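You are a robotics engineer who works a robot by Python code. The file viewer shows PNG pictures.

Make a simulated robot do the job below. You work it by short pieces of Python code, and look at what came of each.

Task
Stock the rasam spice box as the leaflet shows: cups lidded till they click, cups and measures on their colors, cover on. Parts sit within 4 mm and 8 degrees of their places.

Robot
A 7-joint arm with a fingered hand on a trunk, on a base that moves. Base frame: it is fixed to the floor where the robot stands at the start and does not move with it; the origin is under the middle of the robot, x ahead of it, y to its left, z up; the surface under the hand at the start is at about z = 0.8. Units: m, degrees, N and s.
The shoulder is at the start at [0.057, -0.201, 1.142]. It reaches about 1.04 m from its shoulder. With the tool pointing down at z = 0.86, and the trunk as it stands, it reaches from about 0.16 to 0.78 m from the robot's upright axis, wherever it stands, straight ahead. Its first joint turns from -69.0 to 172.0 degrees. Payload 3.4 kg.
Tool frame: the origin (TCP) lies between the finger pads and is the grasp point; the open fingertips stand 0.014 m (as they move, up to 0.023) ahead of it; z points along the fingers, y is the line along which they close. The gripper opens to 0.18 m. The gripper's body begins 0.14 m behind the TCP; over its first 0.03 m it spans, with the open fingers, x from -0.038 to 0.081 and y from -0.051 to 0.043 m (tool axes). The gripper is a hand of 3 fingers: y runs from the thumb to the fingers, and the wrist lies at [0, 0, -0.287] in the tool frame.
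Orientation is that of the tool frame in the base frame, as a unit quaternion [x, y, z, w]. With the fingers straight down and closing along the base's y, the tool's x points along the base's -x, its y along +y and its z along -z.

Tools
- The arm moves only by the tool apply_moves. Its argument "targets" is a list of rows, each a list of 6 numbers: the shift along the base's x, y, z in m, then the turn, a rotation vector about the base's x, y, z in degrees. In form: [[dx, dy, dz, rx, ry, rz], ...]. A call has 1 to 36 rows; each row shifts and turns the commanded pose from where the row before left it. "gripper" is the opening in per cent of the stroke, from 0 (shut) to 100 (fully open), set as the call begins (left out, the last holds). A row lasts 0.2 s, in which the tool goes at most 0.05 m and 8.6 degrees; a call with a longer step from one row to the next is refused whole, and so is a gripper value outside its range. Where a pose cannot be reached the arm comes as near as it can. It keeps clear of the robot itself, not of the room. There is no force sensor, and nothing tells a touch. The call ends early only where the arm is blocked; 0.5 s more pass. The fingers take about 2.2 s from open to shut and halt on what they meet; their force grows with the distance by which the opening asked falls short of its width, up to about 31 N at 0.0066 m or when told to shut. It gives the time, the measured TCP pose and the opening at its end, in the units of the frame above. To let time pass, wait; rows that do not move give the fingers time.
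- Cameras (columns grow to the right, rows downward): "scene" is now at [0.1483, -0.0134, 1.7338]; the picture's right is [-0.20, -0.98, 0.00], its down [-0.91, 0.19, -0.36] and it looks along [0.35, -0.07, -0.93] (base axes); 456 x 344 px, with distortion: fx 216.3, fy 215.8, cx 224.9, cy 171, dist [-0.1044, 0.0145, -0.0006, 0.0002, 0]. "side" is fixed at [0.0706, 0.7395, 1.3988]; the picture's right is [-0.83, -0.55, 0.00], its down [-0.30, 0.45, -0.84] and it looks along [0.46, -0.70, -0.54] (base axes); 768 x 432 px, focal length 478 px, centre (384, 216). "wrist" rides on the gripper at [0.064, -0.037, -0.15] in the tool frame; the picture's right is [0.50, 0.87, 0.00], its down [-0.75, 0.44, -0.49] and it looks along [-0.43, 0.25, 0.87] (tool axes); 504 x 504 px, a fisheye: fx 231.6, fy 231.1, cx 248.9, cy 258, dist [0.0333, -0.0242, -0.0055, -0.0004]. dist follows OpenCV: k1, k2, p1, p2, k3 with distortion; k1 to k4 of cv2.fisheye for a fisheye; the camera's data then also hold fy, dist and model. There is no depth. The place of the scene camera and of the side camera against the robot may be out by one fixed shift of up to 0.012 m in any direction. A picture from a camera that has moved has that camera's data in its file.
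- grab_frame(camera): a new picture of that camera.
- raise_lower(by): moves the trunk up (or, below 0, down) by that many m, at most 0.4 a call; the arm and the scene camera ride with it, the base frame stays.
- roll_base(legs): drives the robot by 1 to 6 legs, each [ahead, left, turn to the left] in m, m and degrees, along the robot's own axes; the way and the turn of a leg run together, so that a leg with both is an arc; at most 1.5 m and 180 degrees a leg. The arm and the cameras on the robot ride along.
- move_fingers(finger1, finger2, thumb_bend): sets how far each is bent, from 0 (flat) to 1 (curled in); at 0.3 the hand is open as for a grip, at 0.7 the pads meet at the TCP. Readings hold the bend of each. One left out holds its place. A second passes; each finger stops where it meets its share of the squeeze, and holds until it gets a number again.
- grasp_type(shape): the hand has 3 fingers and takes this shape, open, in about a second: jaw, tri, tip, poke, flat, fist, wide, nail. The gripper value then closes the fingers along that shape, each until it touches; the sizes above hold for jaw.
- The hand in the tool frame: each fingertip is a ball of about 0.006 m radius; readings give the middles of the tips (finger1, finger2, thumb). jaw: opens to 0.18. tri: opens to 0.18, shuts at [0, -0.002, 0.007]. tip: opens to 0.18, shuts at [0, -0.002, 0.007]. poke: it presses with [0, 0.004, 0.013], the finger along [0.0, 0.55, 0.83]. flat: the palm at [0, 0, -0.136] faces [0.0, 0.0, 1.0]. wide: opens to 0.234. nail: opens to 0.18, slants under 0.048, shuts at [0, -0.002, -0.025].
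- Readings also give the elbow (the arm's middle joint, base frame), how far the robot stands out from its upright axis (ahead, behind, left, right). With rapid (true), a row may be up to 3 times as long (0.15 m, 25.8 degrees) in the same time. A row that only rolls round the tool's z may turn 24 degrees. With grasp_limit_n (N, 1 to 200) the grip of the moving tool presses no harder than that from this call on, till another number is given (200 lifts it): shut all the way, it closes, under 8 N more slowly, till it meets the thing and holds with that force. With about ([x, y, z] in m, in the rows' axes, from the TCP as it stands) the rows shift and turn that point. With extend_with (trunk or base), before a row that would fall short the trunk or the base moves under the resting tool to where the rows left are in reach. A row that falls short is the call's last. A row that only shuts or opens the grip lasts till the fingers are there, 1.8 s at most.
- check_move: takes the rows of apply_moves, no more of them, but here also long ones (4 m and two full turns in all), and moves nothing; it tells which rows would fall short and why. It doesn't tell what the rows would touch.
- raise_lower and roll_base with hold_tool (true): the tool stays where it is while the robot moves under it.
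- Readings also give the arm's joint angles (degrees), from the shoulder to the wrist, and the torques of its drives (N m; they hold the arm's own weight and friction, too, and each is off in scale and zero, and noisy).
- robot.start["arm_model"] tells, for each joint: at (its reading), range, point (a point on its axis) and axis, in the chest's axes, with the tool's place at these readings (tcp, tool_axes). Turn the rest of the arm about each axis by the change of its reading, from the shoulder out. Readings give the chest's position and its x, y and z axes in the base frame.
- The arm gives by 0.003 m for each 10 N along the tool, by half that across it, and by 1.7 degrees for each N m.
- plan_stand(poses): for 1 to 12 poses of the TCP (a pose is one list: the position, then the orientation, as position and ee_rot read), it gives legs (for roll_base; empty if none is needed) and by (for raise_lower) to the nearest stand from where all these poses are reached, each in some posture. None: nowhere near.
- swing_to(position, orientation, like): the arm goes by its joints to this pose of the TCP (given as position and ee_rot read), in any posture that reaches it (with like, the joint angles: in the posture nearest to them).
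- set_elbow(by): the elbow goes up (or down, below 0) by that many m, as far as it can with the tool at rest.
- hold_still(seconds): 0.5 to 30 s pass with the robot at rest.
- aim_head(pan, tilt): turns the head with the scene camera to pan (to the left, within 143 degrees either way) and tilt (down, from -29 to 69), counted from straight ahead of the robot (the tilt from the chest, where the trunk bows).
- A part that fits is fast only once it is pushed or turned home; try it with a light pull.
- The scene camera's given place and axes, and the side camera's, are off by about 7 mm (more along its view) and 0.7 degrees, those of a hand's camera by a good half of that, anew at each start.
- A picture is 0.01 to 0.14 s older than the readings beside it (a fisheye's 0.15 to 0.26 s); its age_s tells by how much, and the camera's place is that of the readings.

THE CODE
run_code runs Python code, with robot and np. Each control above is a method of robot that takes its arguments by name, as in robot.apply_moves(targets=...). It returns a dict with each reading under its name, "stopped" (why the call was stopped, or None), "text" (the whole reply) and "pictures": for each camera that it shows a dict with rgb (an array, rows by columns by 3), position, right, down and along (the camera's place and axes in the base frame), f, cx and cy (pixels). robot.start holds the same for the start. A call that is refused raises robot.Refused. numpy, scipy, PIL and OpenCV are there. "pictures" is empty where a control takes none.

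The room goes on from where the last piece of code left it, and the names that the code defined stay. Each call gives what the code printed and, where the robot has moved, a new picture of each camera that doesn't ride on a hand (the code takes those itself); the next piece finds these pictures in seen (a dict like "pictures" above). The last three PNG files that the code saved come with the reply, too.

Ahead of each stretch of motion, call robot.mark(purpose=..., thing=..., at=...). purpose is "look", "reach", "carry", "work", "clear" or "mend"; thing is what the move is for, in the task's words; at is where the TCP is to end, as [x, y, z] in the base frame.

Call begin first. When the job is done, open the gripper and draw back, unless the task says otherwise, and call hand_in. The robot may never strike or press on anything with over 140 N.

Request:
begin()

```text
The code runs in /workdir/runs/start0.
t: 0.0
position: [0.5545, 0.2403, 1.1315]
ee_rot: [0.0, 1.0, -0.001, -0.001]
grip_width: 0.1796
shape: jaw
bend: [0.3, 0.3, 0.3]
fingertips: [[0.0835, 0.0489, 0.0072], [-0.0826, 0.0479, 0.0073], [-0.0002, -0.0954, 0.0062]]
joint angles: [115.5, -18.0, -65.0, 55.9, 94.4, -115.3, -11.3]
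joint torques: [22.97, 5.83, 6.1, 0.92, -0.73, -0.28, -0.2]
elbow: [0.3896, -0.054, 1.2678]
trunk travel left (down, up): [-0.25, 0.292]
robot x, y, heading: [0.0018, 0.0002, -0.2]
stands out: [0.648, 0.256, 0.302, 0.276]
chest position: [0.0414, -0.0002, 1.1436]
chest axes: [[0.9918, 0.0, -0.1275], [0.0, 1.0, 0.0003], [0.1275, -0.0003, 0.9918]]
head pan, tilt: [-11.8, 68.8]
at 0 s; pictures: scene, side
```

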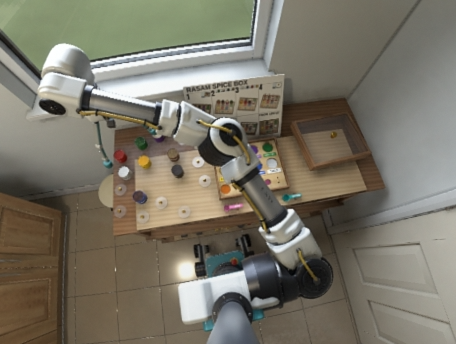

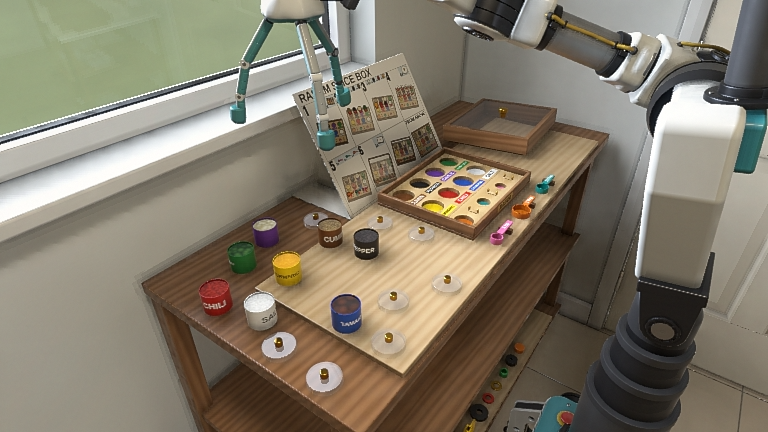

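```python
import cv2, os, pickle
from PIL import Image
print(robot.start.keys())
print(robot.start['arm_model'])
def save(pic,name,crop=None,s=1):
    im=pic['rgb'] if isinstance(pic,dict) else pic
    if crop: im=im[crop[1]:crop[3],crop[0]:crop[2]]
    if s!=1: im=cv2.resize(im,None,fx=s,fy=s,interpolation=cv2.INTER_CUBIC)
    Image.fromarray(im).save(name)
r=robot.grab_frame(camera='wrist')
w0=r['pictures']['wrist']
print({k:v for k,v in w0.items() if k!='rgb'})
sc0=robot.start['pictures']['scene']; sd0=robot.start['pictures']['side']
print({k:v for k,v in sc0.items() if k!='rgb'})
print({k:v for k,v in sd0.items() if k!='rgb'})
save(w0,'w0.png',s=2)
save(sd0,'sd0.png',crop=(280,40,580,260),s=5)
save(sc0,'sc0.png',crop=(90,60,390,240),s=5)
```

```text
dict_keys(['stopped', 'text', 't', 'position', 'ee_rot', 'grip_width', 'shape', 'bend', 'fingertips', 'joint angles', 'joint torques', 'elbow', 'trunk travel left (down, up)', 'robot x, y, heading', 'stands out', 'chest position', 'chest axes', 'head pan, tilt', 'pictures', 'arm_model'])
{'at': [115.47, -18.03, -64.95, 55.9, 94.42, -115.29, -11.25], 'range': [[-66.0, 170.0], [-23.0, 147.0], [-147.0, 147.0], [2.0, 144.0], [-164.0, 164.0], [-115.0, 115.0], [-172.0, 172.0]], 'point': [[0.0154, -0.1257, 0.0002], [0.0154, -0.2006, 0.0002], [0.1144, -0.1649, 0.0478], [0.3312, -0.0538, 0.1672], [0.3753, 0.0397, 0.2242], [0.4687, 0.241, 0.3405], [0.4758, 0.241, 0.2859]], 'axis': [[0.0, -1.0, 0.0003], [0.4336, -0.0003, -0.9011], [0.8568, 0.3096, 0.4122], [-0.2748, -0.4023, 0.8733], [0.1192, 0.887, 0.4461], [0.9724, -0.1951, 0.128], [0.1304, -0.0004, -0.9915]], 'slides': [False, False, False, False, False, False, False], 'tcp': [0.5061, 0.2409, 0.0557], 'tool_axes': [[-0.9915, 0.0, -0.1304], [0.0, 1.0, -0.0004], [0.1304, -0.0004,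 -0.9915]]}
{'position': array([0.4925, 0.202 , 1.2808]), 'right': array([-0.5009,  0.8655,  0.0018]), 'down': array([0.754 , 0.4354, 0.4919]), 'along': array([ 0.4248,  0.2478, -0.8707]), 'f': 231.6, 'cx': 248.9, 'cy': 258.0, 'fy': 231.1, 'dist': array([ 0.0333, -0.0242, -0.0055, -0.0004]), 'model': 'fisheye', 'age_s': 0.233}
{'position': array([ 0.1483, -0.0134,  1.7338]), 'right': array([-2.044e-01, -9.789e-01,  5.000e-04]), 'down': array([-0.9138,  0.1906, -0.3587]), 'along': array([ 0.351 , -0.0738, -0.9334]), 'f': 216.3, 'cx': 224.9, 'cy': 171.0, 'fy': 215.8, 'dist': array([-0.1044,  0.0145, -0.0006,  0.0002,  0.    ]), 'model': 'radial', 'age_s': 0.053}
{'position': array([0.0706, 0.7395, 1.3988]), 'right': array([-0.8327, -0.5538,  0.    ]), 'down': array([-0.3013,  0.4531, -0.839 ]), 'along': array([ 0.4646, -0.6986, -0.5441]), 'f': 478.0, 'cx': 384.0, 'cy': 216.0, 'age_s': 0.101}
at 0 s; pictures: w0.png, sd0.png, sc0.png
```

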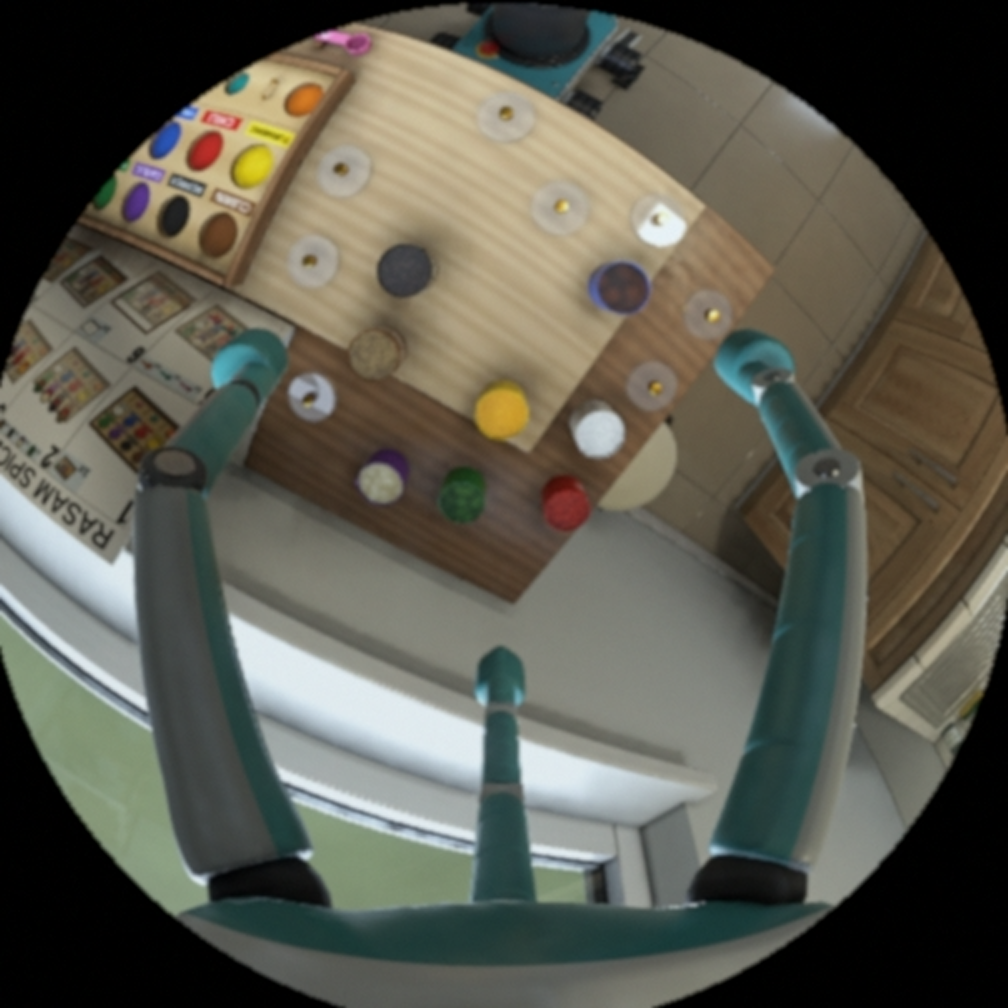

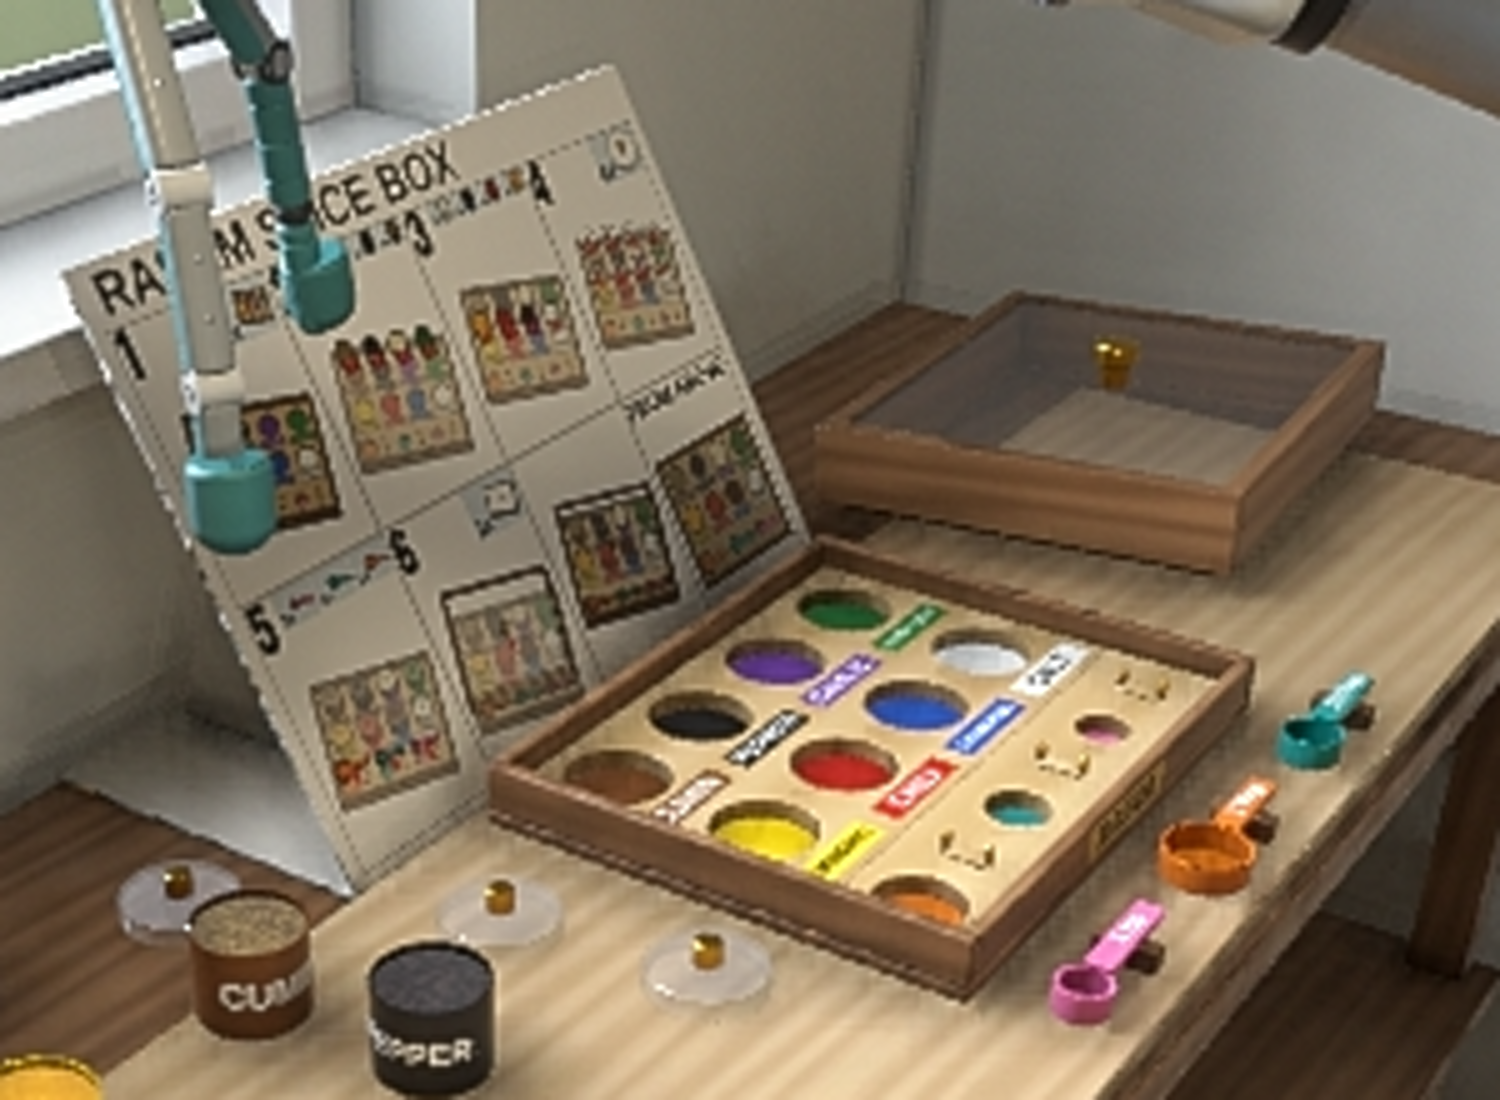

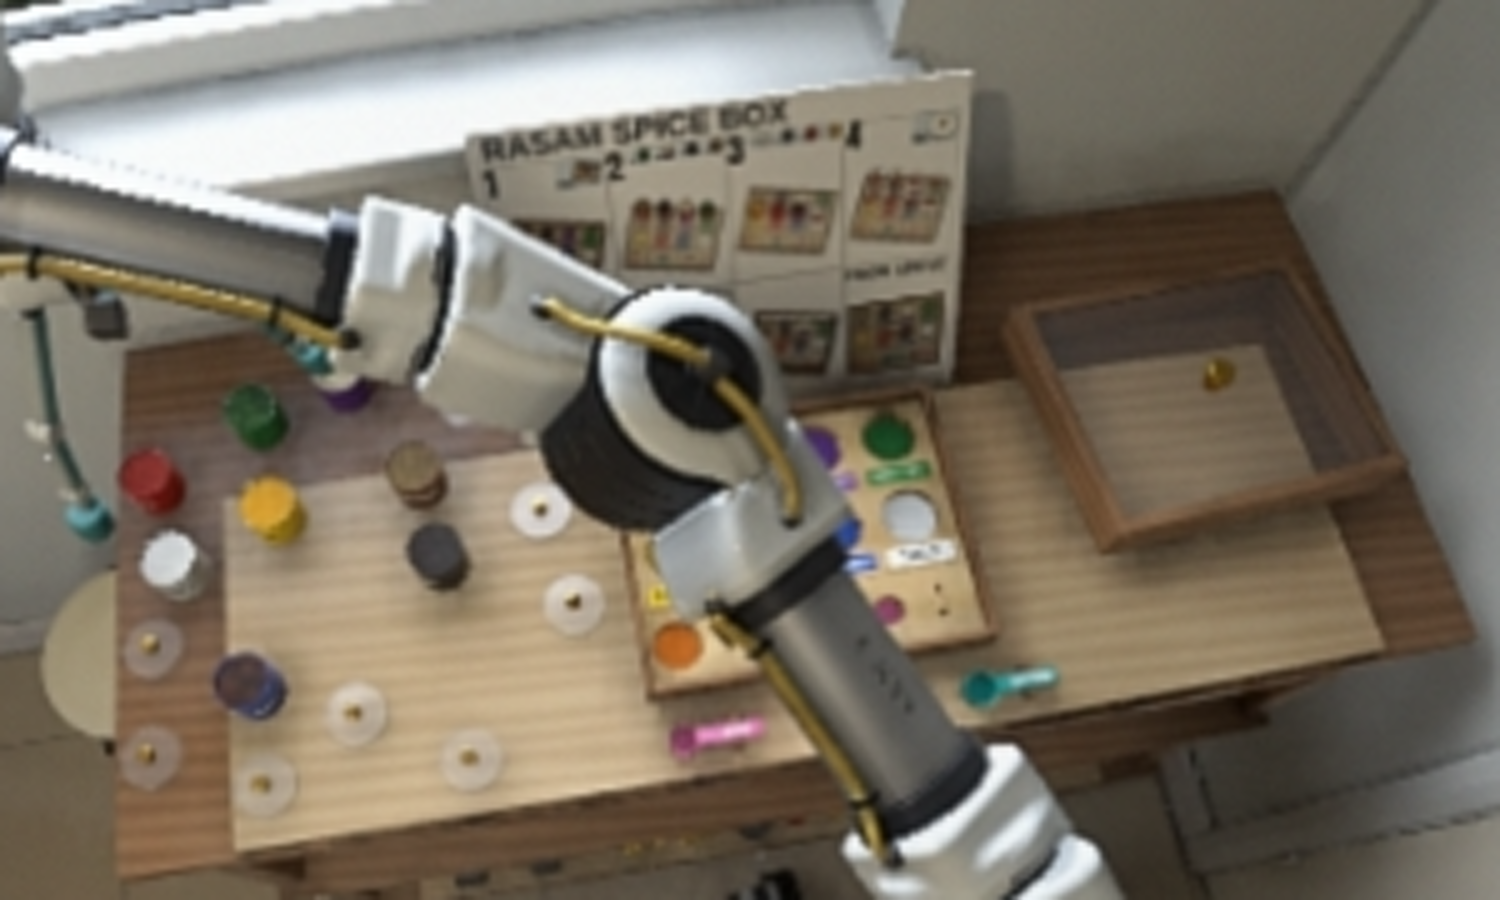

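```python
from scipy.spatial.transform import Rotation as Rot
from scipy.optimize import least_squares
def camR(p): return np.array([p['right'],p['down'],p['along']])
def proj(p,X):
    X=np.asarray(X,float); sh=X.shape[:-1]
    c=(X.reshape(-1,3)-p['position'])@camR(p).T
    fx=p['f']; fy=p.get('fy',fx); m=p.get('model')
    if m=='fisheye':
        r=np.hypot(c[:,0],c[:,1]); th=np.arctan2(r,c[:,2]); k=p['dist']
        td=th*(1+k[0]*th**2+k[1]*th**4+k[2]*th**6+k[3]*th**8)
        x=c[:,0]/np.maximum(r,1e-12)*td; y=c[:,1]/np.maximum(r,1e-12)*td
    else:
        x=c[:,0]/c[:,2]; y=c[:,1]/c[:,2]
        if m=='radial':
            k1,k2,p1,p2,k3=p['dist']; r2=x*x+y*y; d=1+k1*r2+k2*r2**2+k3*r2**3
            x,y=x*d+2*p1*x*y+p2*(r2+2*x*x), y*d+p1*(r2+2*y*y)+2*p2*x*y
    return np.stack([fx*x+p['cx'],fy*y+p['cy']],-1).reshape(*sh,2)
def ray(p,uv):
    uv=np.asarray(uv,float); sh=uv.shape[:-1]; uv=uv.reshape(-1,2)
    fx=p['f']; fy=p.get('fy',fx); m=p.get('model')
    x=(uv[:,0]-p['cx'])/fx; y=(uv[:,1]-p['cy'])/fy
    if m=='fisheye':
        td=np.hypot(x,y); th=td.copy(); k=p['dist']
        for _ in range(20): th=td/(1+k[0]*th**2+k[1]*th**4+k[2]*th**6+k[3]*th**8)
        d=np.stack([x/np.maximum(td,1e-12)*np.sin(th),y/np.maximum(td,1e-12)*np.sin(th),np.cos(th)],-1)
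    else:
        if m=='radial':
            k1,k2,p1,p2,k3=p['dist']; x0,y0=x.copy(),y.copy()
            for _ in range(30):
                r2=x*x+y*y; dd=1+k1*r2+k2*r2**2+k3*r2**3
                x,y=(x0-2*p1*x*y-p2*(r2+2*x*x))/dd,(y0-p1*(r2+2*y*y)-2*p2*x*y)/dd
        d=np.stack([x,y,np.ones_like(x)],-1)
    d=d@camR(p); d/=np.linalg.norm(d,axis=1,keepdims=True)
    return d.reshape(*sh,3)
def onz(p,uv,z):
    d=ray(p,uv); t=(z-p['position'][2])/d[...,2]
    return p['position']+d*t[...,None]
def tri(obs):
    A=np.zeros((3,3)); b=np.zeros(3)
    for p,uv in obs:
        d=ray(p,uv); M=np.eye(3)-np.outer(d,d); A+=M; b+=M@p['position']
    X=np.linalg.solve(A,b)
    return X,[np.round(proj(p,X)-np.array(uv),1) for p,uv in obs]
def avg(cam,n=8):
    ps=[robot.grab_frame(camera=cam)['pictures'][cam] for _ in range(n)]
    p=dict(ps[-1]); p['rgb']=np.clip(np.mean([q['rgb'].astype(float) for q in ps],0)+.5,0,255).astype(np.uint8)
    return p
def rect(p,O,U,V,w,h):
    # plane picture: O top-left, U full width vector, V full height vector
    a,b=np.meshgrid((np.arange(w)+.5)/w,(np.arange(h)+.5)/h)
    X=np.asarray(O)+a[...,None]*np.asarray(U)+b[...,None]*np.asarray(V)
    uv=proj(p,X).astype(np.float32)
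    return cv2.remap(p['rgb'],uv[...,0],uv[...,1],cv2.INTER_CUBIC)
w0=avg('wrist'); sc0=avg('scene'); sd0=avg('side')
def S(u,v): return (280+(u+.5)/5-.5,40+(v+.5)/5-.5)
def C(u,v): return (90+(u+.5)/5-.5,60+(v+.5)/5-.5)
def W(u,v): return ((u+.5)/2-.5,(v+.5)/2-.5)
for n,o in dict(TL=[(sd0,S(63,270)),(sc0,C(467,134)),(w0,W(112,562))],TR=[(sd0,S(612,63)),(sc0,C(972,70))],
  knob=[(sd0,S(1115,350)),(sc0,C(1220,372))], lid=[(sd0,S(708,942)),(sc0,C(573,601)),(w0,W(341,169))],
  lid2=[(sd0,S(500,889)),(sc0,C(540,509)),(w0,W(310,260))],
  BL=[(sd0,S(356,895)),(w0,W(292,325))],
  pep=[(sd0,S(433,977)),(sc0,C(434,549)),(w0,W(404,270))],
  bFR=[(sd0,S(1253,660)),(sc0,C(997,635))],
  bFL=[(sd0,S(975,945)),(sc0,C(647,694)),(w0,W(352,68))],
  bBR=[(sd0,S(822,535)),(sc0,C(932,388))],
  bBL=[(sd0,S(490,768)),(w0,W(238,287))],
  ).items(): print(n,*tri(o))
```

```text
TL [0.78414946 0.02419454 1.06404723] [array([-1.6,  0.6]), array([-0. ,  1.1]), array([-2.9,  0.6])]
TR [ 0.7684548  -0.39372746  1.06769367] [array([-0.9, -0.7]), array([0.3, 0.6])]
knob [ 0.54301668 -0.61430495  0.8829636 ] [array([-0.8, -0.4]), array([0.3, 0.5])]
lid [0.46280705 0.01462902 0.83523726] [array([-1.3,  0.6]), array([-0.3,  0.4]), array([-1.6, -1.1])]
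lid2 [0.5563466  0.02929802 0.83561703] [array([-0.8,  0.6]), array([-0.4,  0.2]), array([-1.7, -0.9])]
BL [0.63033021 0.03370538 0.80966593] [array([-0.3,  0. ]), array([-0. , -0.3])]
pep [0.5250638  0.12425465 0.85947843] [array([-1.5, -0.2]), array([-0.2,  0.6]), array([-1.3, -0.8])]
bFR [ 0.35376242 -0.3399907   0.84592303] [array([-0.4, -0.1]), array([0.1, 0.2])]
bFL [ 0.36342103 -0.03152206  0.84576115] [array([-0.9,  0.3]), array([-0.5,  0.8]), array([-2.1, -0.2])]
bBR [ 0.60106218 -0.35535103  0.84442905] [array([-0.1, -0.1]), array([0., 0.])]
bBL [ 0.60135336 -0.02327222  0.85650047] [array([-2.3,  0.3]), array([-0.7, -2.5])]
at 0 s; pictures: none, as the robot has not moved
```

```python
TL=np.array([.784,.024,1.066]);TR=np.array([.768,-.394,1.066]);BL=np.array([.630,.030,.808])
a=rect(sd0,TL,TR-TL,BL-TL,1400,1000); save(a,'l1.png')
a=rect(w0,TL,TR-TL,BL-TL,1400,1000); save(a,'l2.png')
save(sd0,'sd1.png',crop=(180,190,480,410),s=5)
```

```text
at 0 s; pictures: l1.png, l2.png, sd1.png
```

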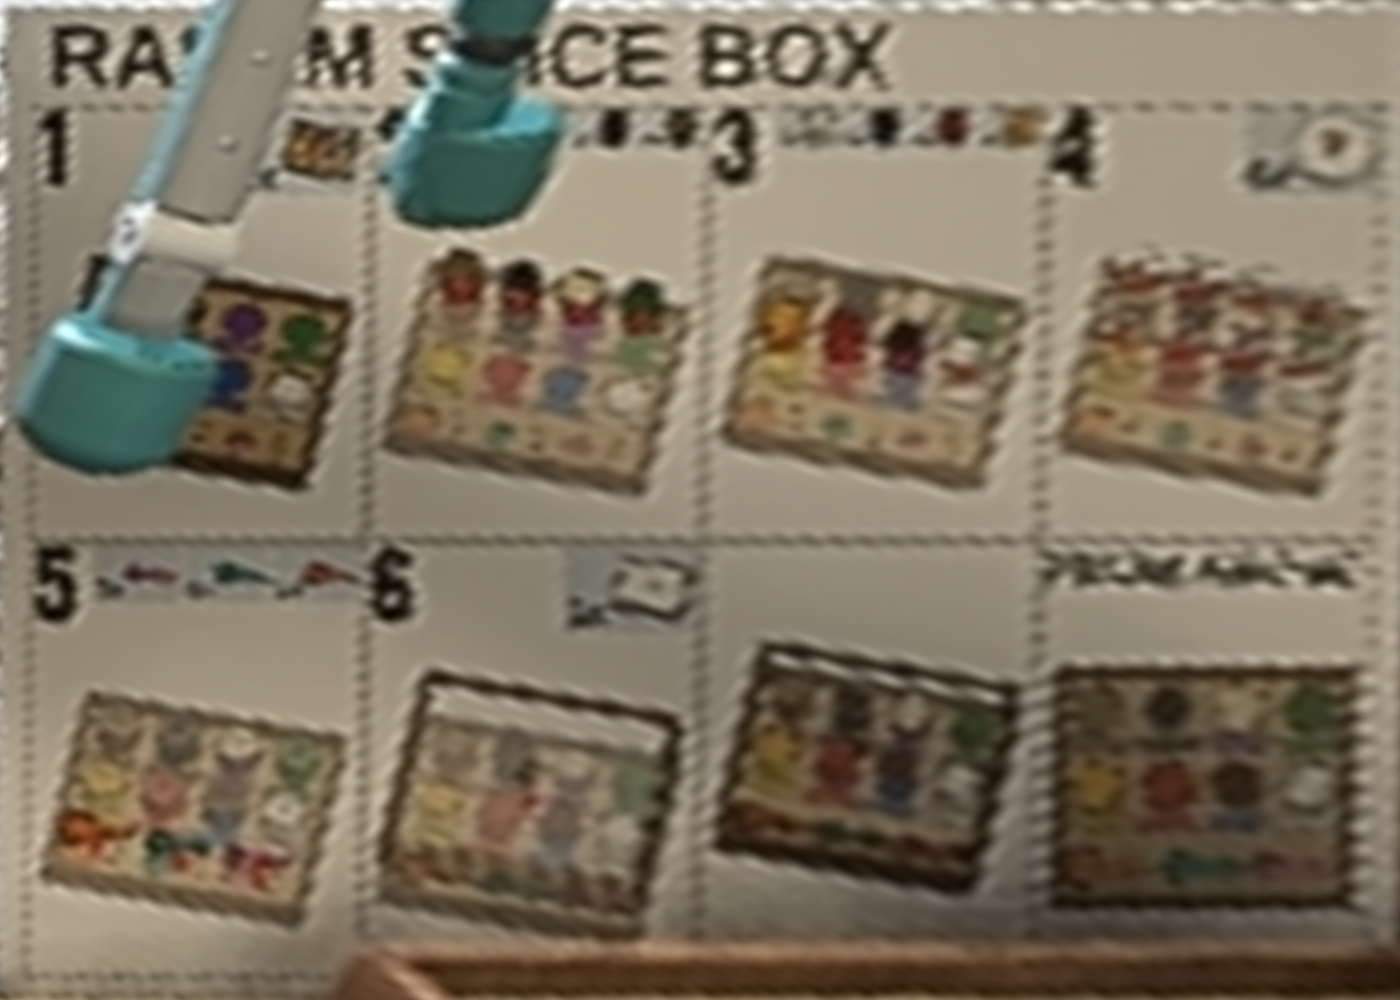

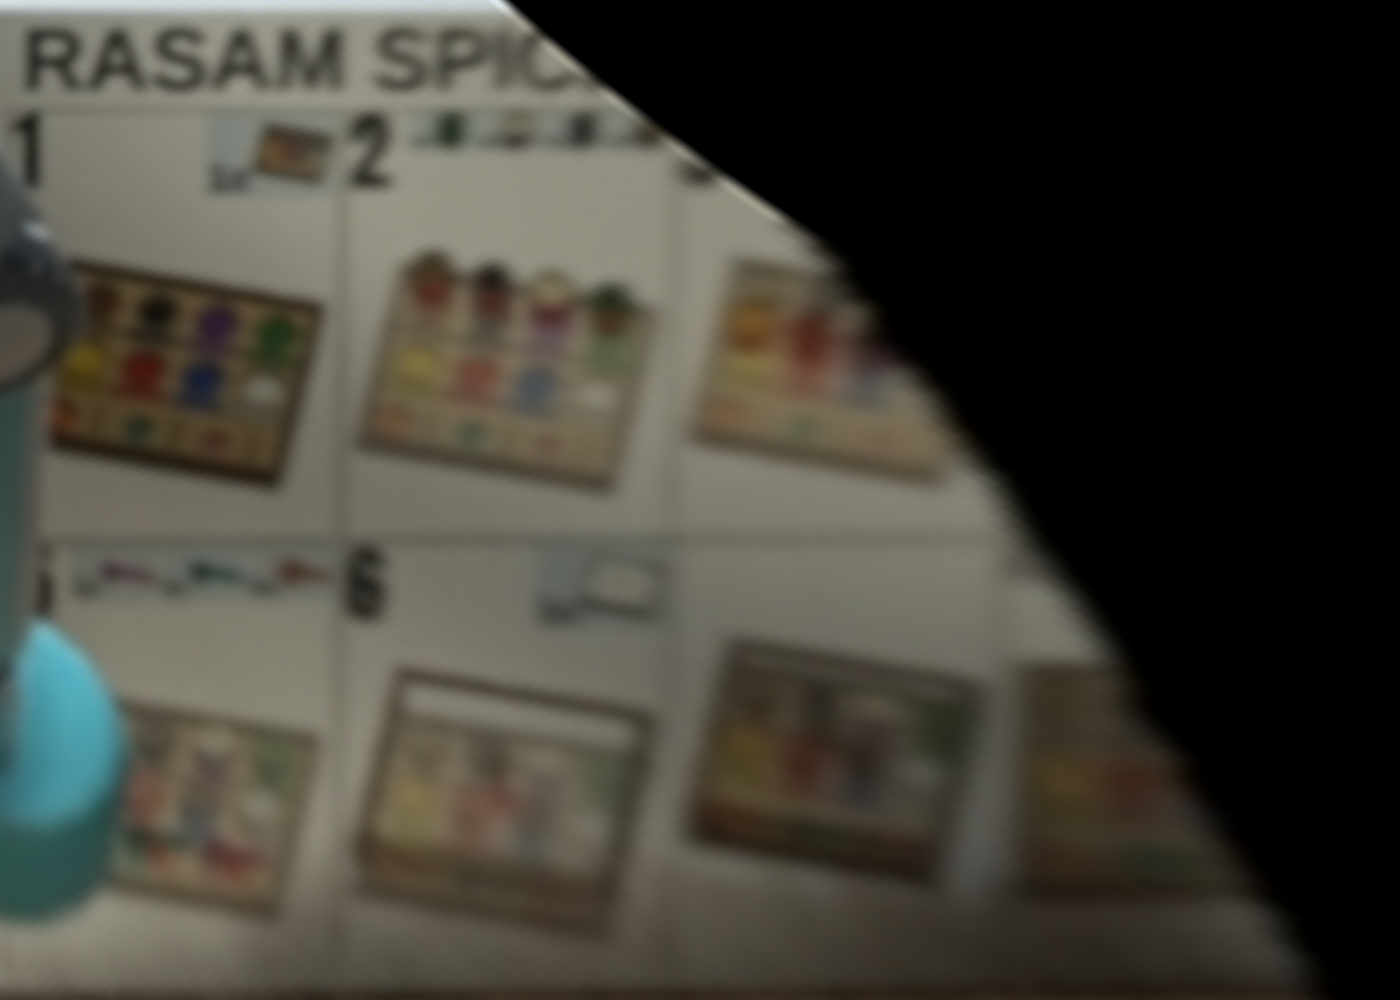

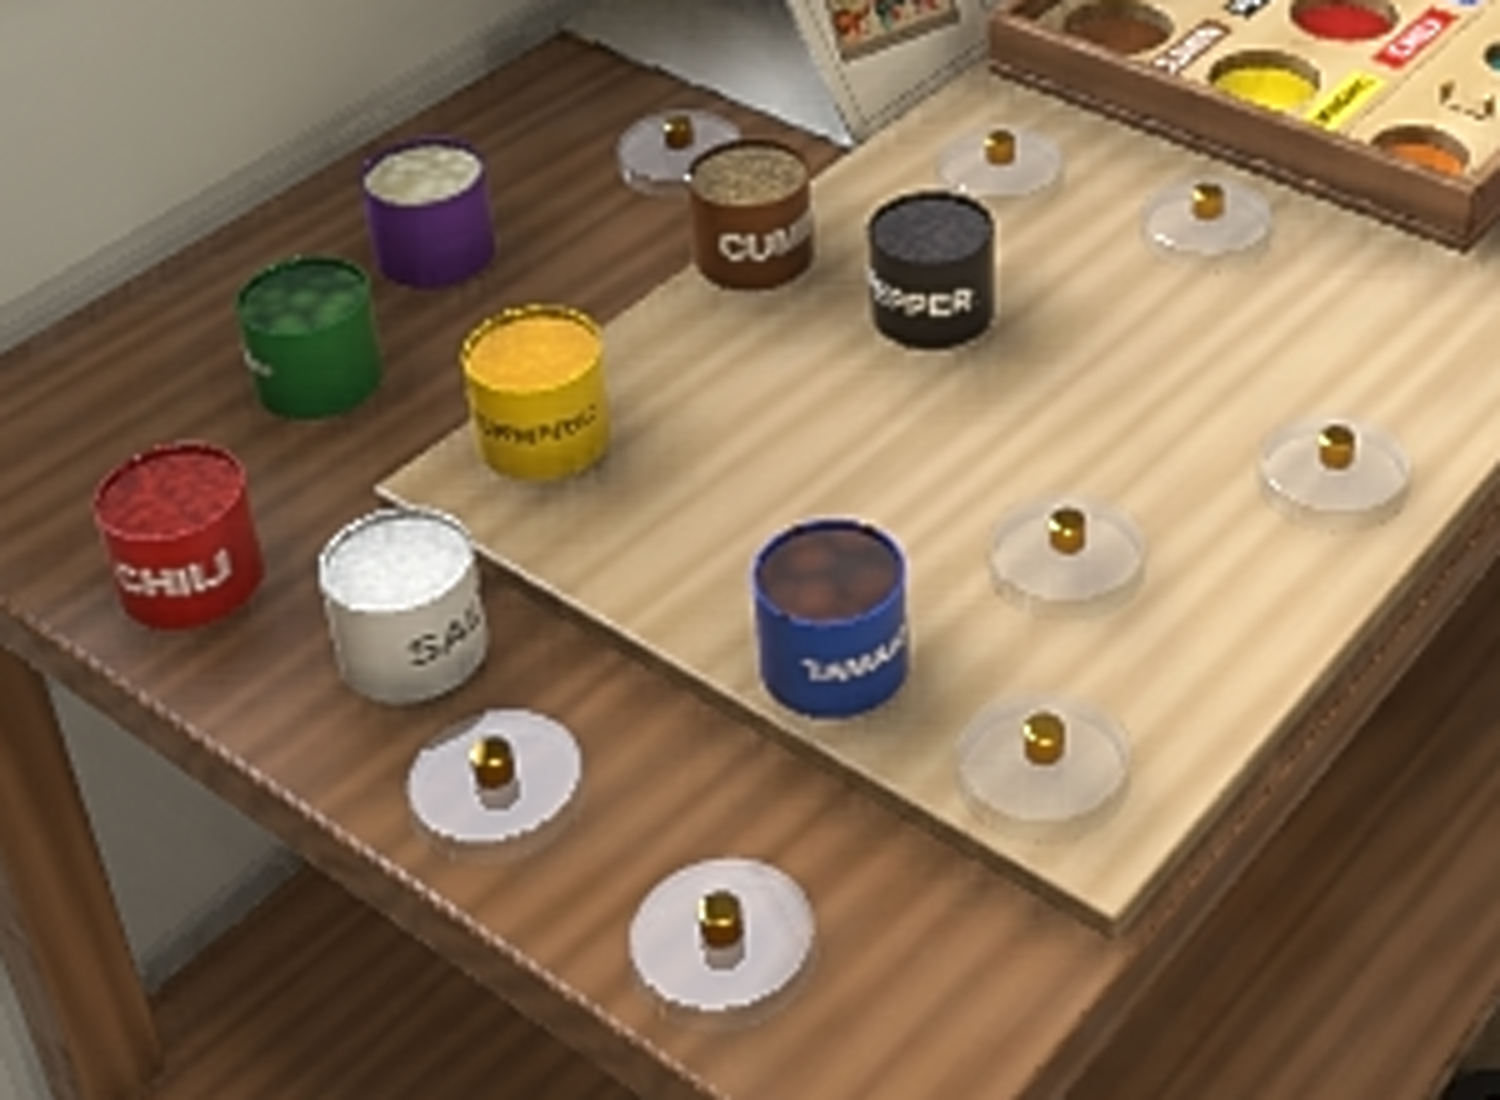

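```python
st=robot.start
def toolR(r): return Rot.from_quat(r['ee_rot']).as_matrix()
def tips_world(r): return np.array(r['position'])+np.array(r['fingertips'])@toolR(r).T
def view(p,crop,s,pts=(),curves=(),name=None,gain=1):
    im=p['rgb'][crop[1]:crop[3],crop[0]:crop[2]]
    im=cv2.resize(im,None,fx=s,fy=s,interpolation=cv2.INTER_CUBIC)
    if gain!=1: im=np.clip(im.astype(float)*gain,0,255).astype(np.uint8)
    f=lambda X:((proj(p,X)-np.array(crop[:2])+.5)*s-.5)
    for X in pts:
        u=f(X); cv2.drawMarker(im,(int(round(u[0])),int(round(u[1]))),(255,0,0),cv2.MARKER_CROSS,12,1)
    for c in curves:
        u=f(c); cv2.polylines(im,[np.round(u*16).astype(np.int32)],False,(255,0,255),1,cv2.LINE_AA,4)
    if name: Image.fromarray(im).save(name)
    return im
def circ(c,r,n=60):
    t=np.linspace(0,2*np.pi,n); return np.array(c)+r*np.stack([np.cos(t),np.sin(t),0*t],-1)
T=tips_world(st)
view(sd0,(210,0,380,170),7,pts=T,curves=[circ(t,.006) for t in T],name='a.png')
view(w0,(80,140,420,400),4,pts=T,curves=[circ(t,.006) for t in T],name='b.png')
def top(p,x0,x1,y0,y1,z,res=0.0005,grid=0.05,name=None,marks=(),gain=1):
    # picture up = +x, left = +y
    w=int(round((y1-y0)/res)); h=int(round((x1-x0)/res))
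    im=rect(p,[x1,y1,z],[0,y0-y1,0],[x0-x1,0,0],w,h)
    if gain!=1: im=np.clip(im.astype(float)*gain,0,255).astype(np.uint8)
    if grid:
        for x in np.arange(np.ceil(x0/grid)*grid,x1,grid):
            v=int(round((x1-x)/res-.5)); cv2.line(im,(0,v),(12,v),(255,255,255),1); cv2.putText(im,'%.3f'%x,(14,v+4),0,.4,(255,255,255),1)
            for y in np.arange(np.ceil(y0/grid)*grid,y1,grid):
                u=int(round((y1-y)/res-.5)); cv2.drawMarker(im,(u,v),(0,255,255),cv2.MARKER_CROSS,7,1)
        for y in np.arange(np.ceil(y0/grid)*grid,y1,grid):
            u=int(round((y1-y)/res-.5)); cv2.putText(im,'%.3f'%y,(u-18,12),0,.4,(255,255,255),1)
    for c in marks:
        c=np.atleast_2d(c); u=np.stack([(y1-c[:,1])/res-.5,(x1-c[:,0])/res-.5],-1)
        if len(c)==1: cv2.drawMarker(im,(int(round(u[0,0])),int(round(u[0,1]))),(255,0,255),cv2.MARKER_CROSS,10,1)
        else: cv2.polylines(im,[np.round(u*16).astype(np.int32)],False,(255,0,255),1,cv2.LINE_AA,4)
    if name: Image.fromarray(im).save(name)
    return im
top(w0,.22,.78,-.3,.48,.815,name='c.png');
```

```text
at 0 s; pictures: a.png, b.png, c.png
```

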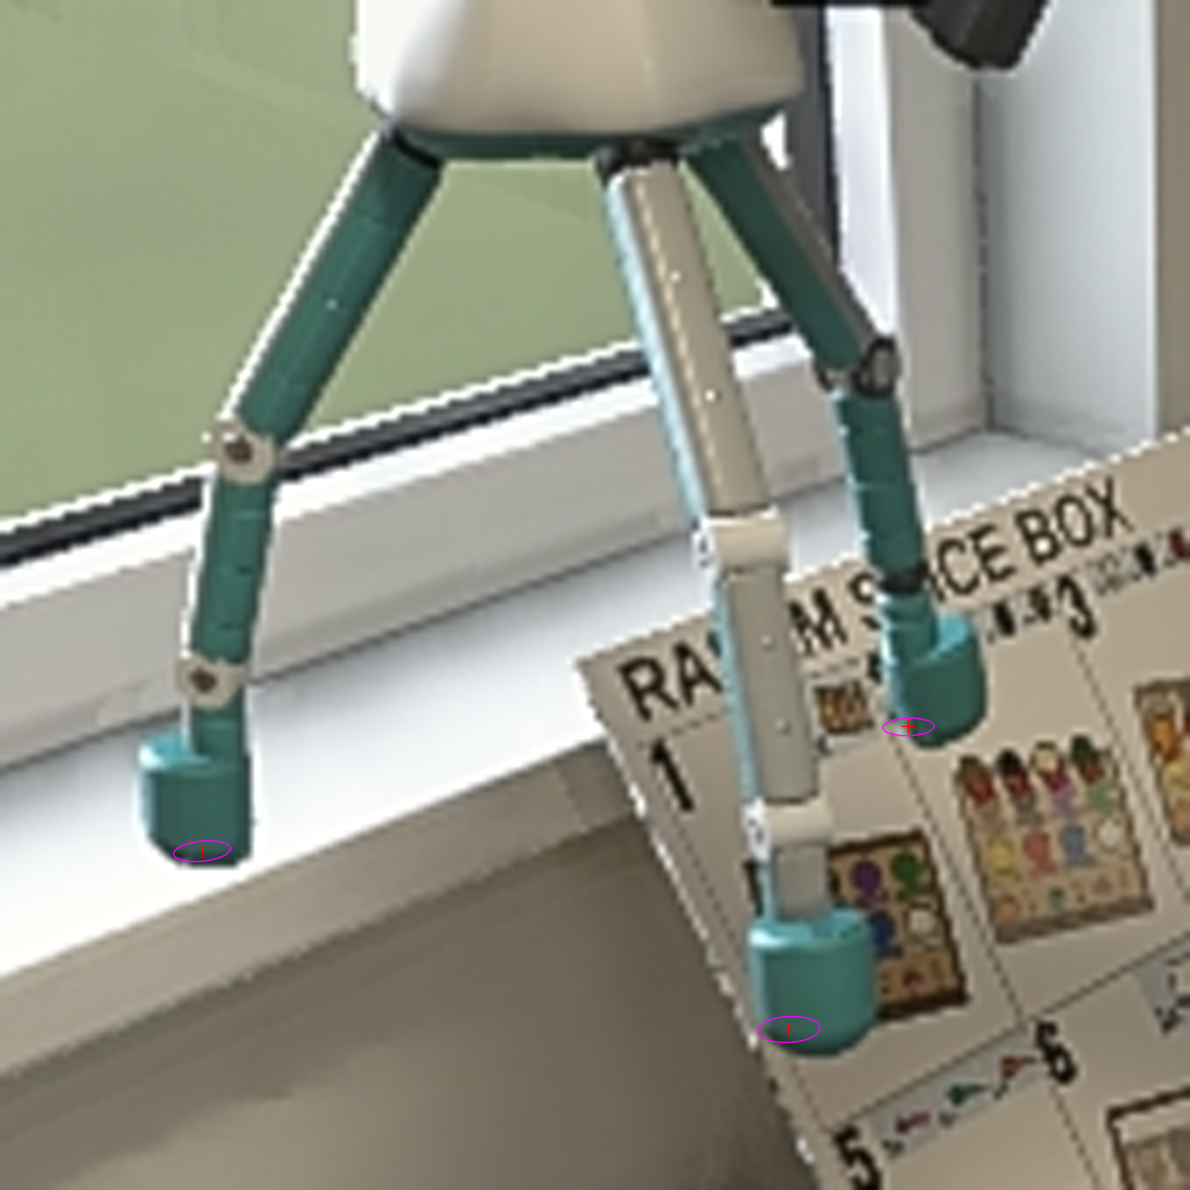

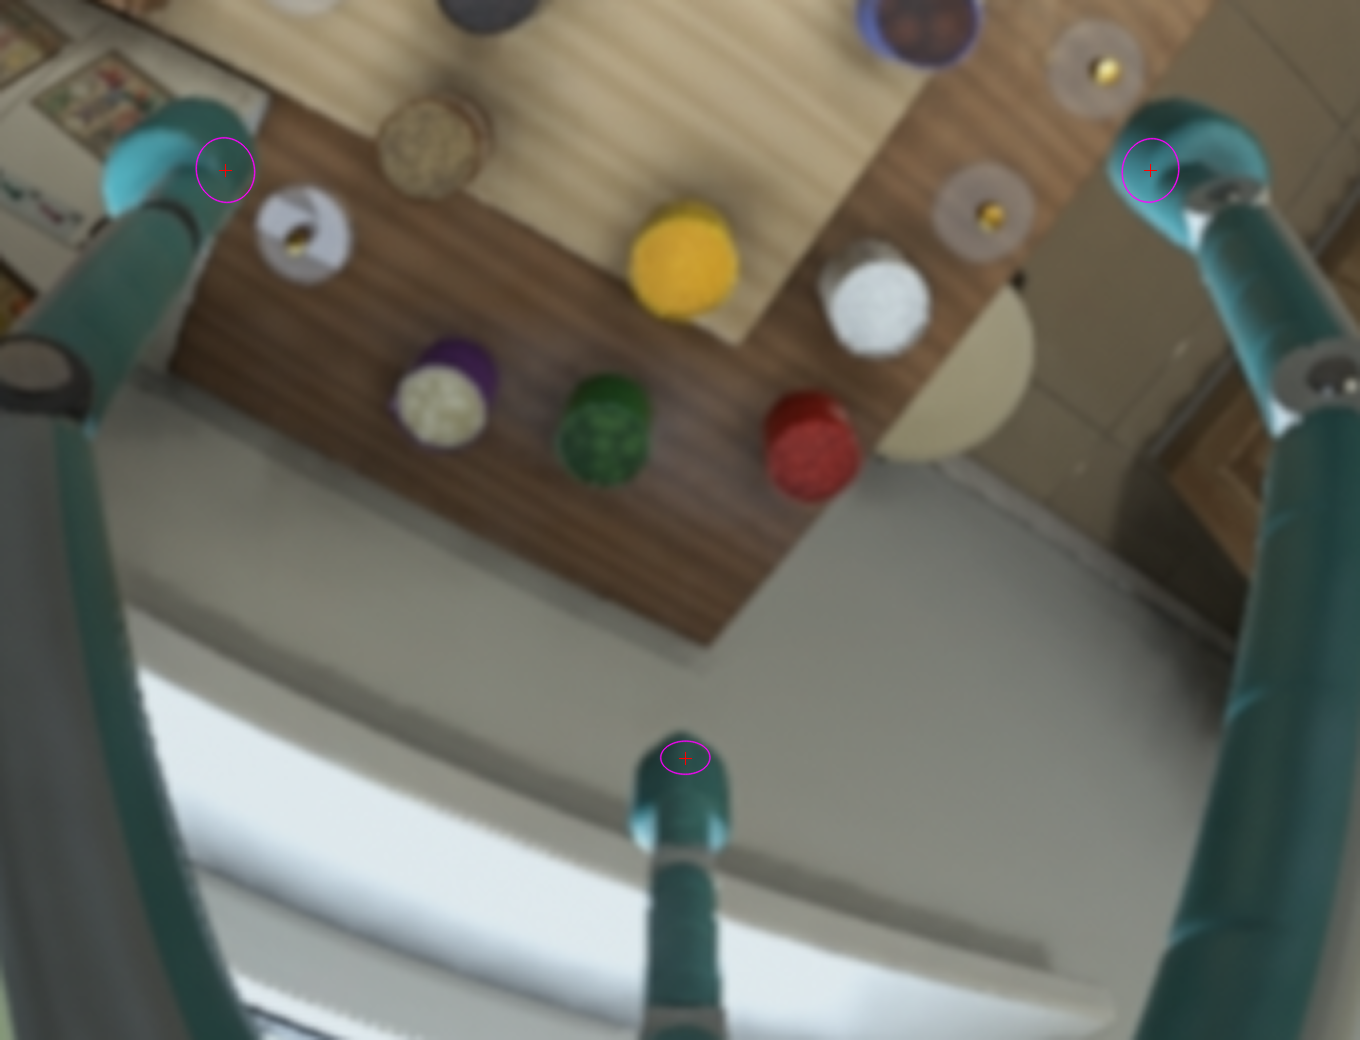

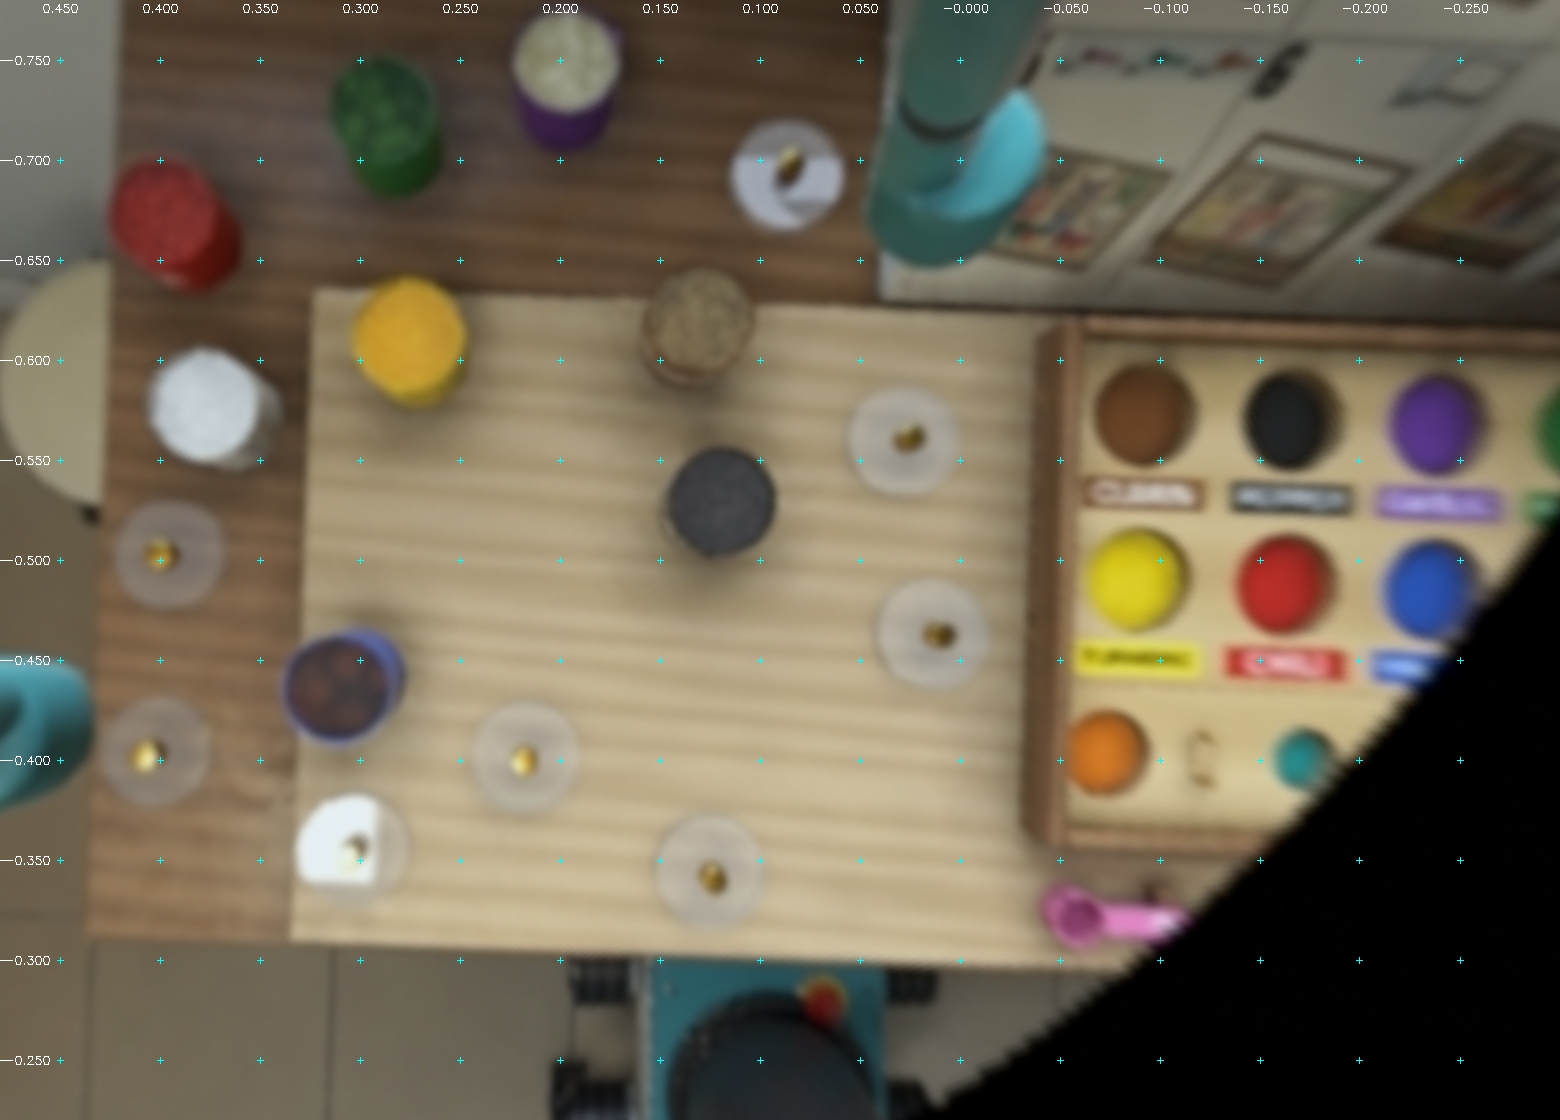

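```python
def S1(u,v): return (180+(u+.5)/5-.5,190+(v+.5)/5-.5)
def Wt(u,v): return tuple(proj(w0,[.78-(v+.5)*.0005,.48-(u+.5)*.0005,.815]))
P={
'garlic':[(sd0,S1(424,173)),(sc0,None),(w0,Wt(567,62))],
'green':[(sd0,S1(304,296)),(sc0,C(249,409)),(w0,Wt(385,111))],
'chili':[(sd0,S1(171,490)),(sc0,C(147,475)),(w0,Wt(164,214))],
'salt':[(sd0,S1(397,560)),(sc0,C(168,559)),(w0,Wt(204,406))],
'turmeric':[(sd0,S1(533,348)),(sc0,C(268,505)),(w0,Wt(409,336))],
'cumin':[(sd0,S1(749,173)),(sc0,C(413,468)),(w0,Wt(699,321))],
'pepper':[(sd0,S1(931,228)),(sc0,C(434,549)),(w0,Wt(722,501))],
'tamarind':[(sd0,S1(830,569)),(sc0,C(242,681)),(w0,Wt(337,689))],
'L1':[(sd0,S1(679,131)),(sc0,None),(w0,Wt(791,164))],
'L2':[(sd0,S1(1000,146)),(sc0,C(540,509)),(w0,Wt(909,438))],
'L3':[(sd0,S1(1208,201)),(sc0,C(573,601)),(w0,Wt(939,635))],
'L4':[(sd0,S1(1337,446)),(sc0,C(468,758)),(w0,Wt(713,878))],
'L5':[(sd0,S1(1067,530)),(sc0,C(353,712)),(w0,Wt(524,762))],
'L6':[(sd0,S1(1043,738)),(sc0,C(260,784)),(w0,Wt(352,852))],
'L7':[(sd0,S1(492,762)),(sc0,C(150,645)),(w0,Wt(161,555))],
'L8':[(sd0,S1(720,919)),(sc0,C(146,754)),(w0,Wt(149,756))],
'brdBL':[(sd0,S1(375,490)),(sc0,C(222,487)),(w0,Wt(314,288))],
'brdFL':[(sd0,S1(1114,920)),(sc0,C(237,850)),(w0,Wt(291,940))],
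'tabBL':[(sd0,(143,283)),(sc0,C(126,350)),(w0,W(514,604))],
'tabFL':[(sd0,None),(sc0,C(116,878)),(w0,Wt(88,933))],
}
for n,o in P.items():
    X,e=tri([q for q in o if q[1] is not None]); print(n,np.round(X,4),e)
top(sd0,.28,.64,-.46,.0,.835,res=.0003,name='a.png');
top(sc0,.26,.80,-.82,-.0,.835,res=.0006,name='b.png');
```

```text
garlic [0.7288 0.1962 0.8493] [array([-0.5, -0.2]), array([-0. , -0.5])]
green [0.7081 0.2807 0.8482] [array([-0.8, -0.5]), array([0.1, 0.4]), array([-0.3,  0.1])]
chili [0.6606 0.3826 0.8477] [array([-0.3, -0.2]), array([-0.2,  0.3]), array([-0.7, -0.1])]
salt [0.571  0.3643 0.8478] [array([-0.7, -0.5]), array([-0.1,  0.4]), array([-0.5, -0.2])]
turmeric [0.5999 0.2666 0.8599] [array([-0.5, -0.1]), array([-0.2,  0.2]), array([-0.6, -0.5])]
cumin [0.6079 0.134  0.8591] [array([-0.8,  0. ]), array([-0.3,  0.5]), array([-1.5, -0.4])]
pepper [0.5256 0.1242 0.8588] [array([-1.3, -0.2]), array([-0.1,  0.5]), array([-1.1, -0.7])]
tamarind [0.4402 0.2994 0.8608] [array([-1.2, -0.3]), array([-0. ,  0.3]), array([-0.3, -0.7])]
L1 [0.6916 0.085  0.8234] [array([-1.2, -0.2]), array([-0.2, -1.3])]
L2 [0.5576 0.0285 0.832 ] [array([-1.1,  0.3]), array([-0.2,  0.3]), array([-1.2, -0.9])]
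L3 [0.4631 0.0141 0.8315] [array([-1.3,  0.1]), array([-0.1,  0.6]), array([-1.2, -0.6])]
L4 [0.3451 0.1243 0.8318] [array([-1.1,  0.3]), array([-0.1,  0.2]), array([-0.5, -0.9])]
L5 [0.4023 0.2158 0.8332] [array([-1. , -0.3]), array([-0.1,  0.4]), array([-0.6, -0.4])]
L6 [0.3574 0.2999 0.8322] [array([-1.3, -0. ]), array([0.2, 0.1]), array([ 0.3, -0.6])]
L7 [0.5024 0.3953 0.8218] [array([-1. , -0.6]), array([-0.1,  0.5]), array([-0.5, -0.1])]
L8 [0.4034 0.4022 0.8219] [array([-0.9, -0.6]), array([0.1, 0.4]), array([-0.1,  0.1])]
brdBL [0.639  0.3207 0.8176] [array([-2.8, -2.3]), array([0.4, 2.1]), array([-1.6,  1.2])]
brdFL [0.3091 0.333  0.8136] [array([-0.7, -0.1]), array([-0.3,  0.2]), array([-0.6, -0.5])]
tabBL [0.8312 0.4204 0.8055] [array([-1.8, -1.1]), array([-0. ,  0.8]), array([-0.9, -0.2])]
tabFL [0.3074 0.4441 0.8002] [array([ 0.2, -0. ]), array([0.3, 0.2])]
at 0 s; pictures: a.png, b.png
```

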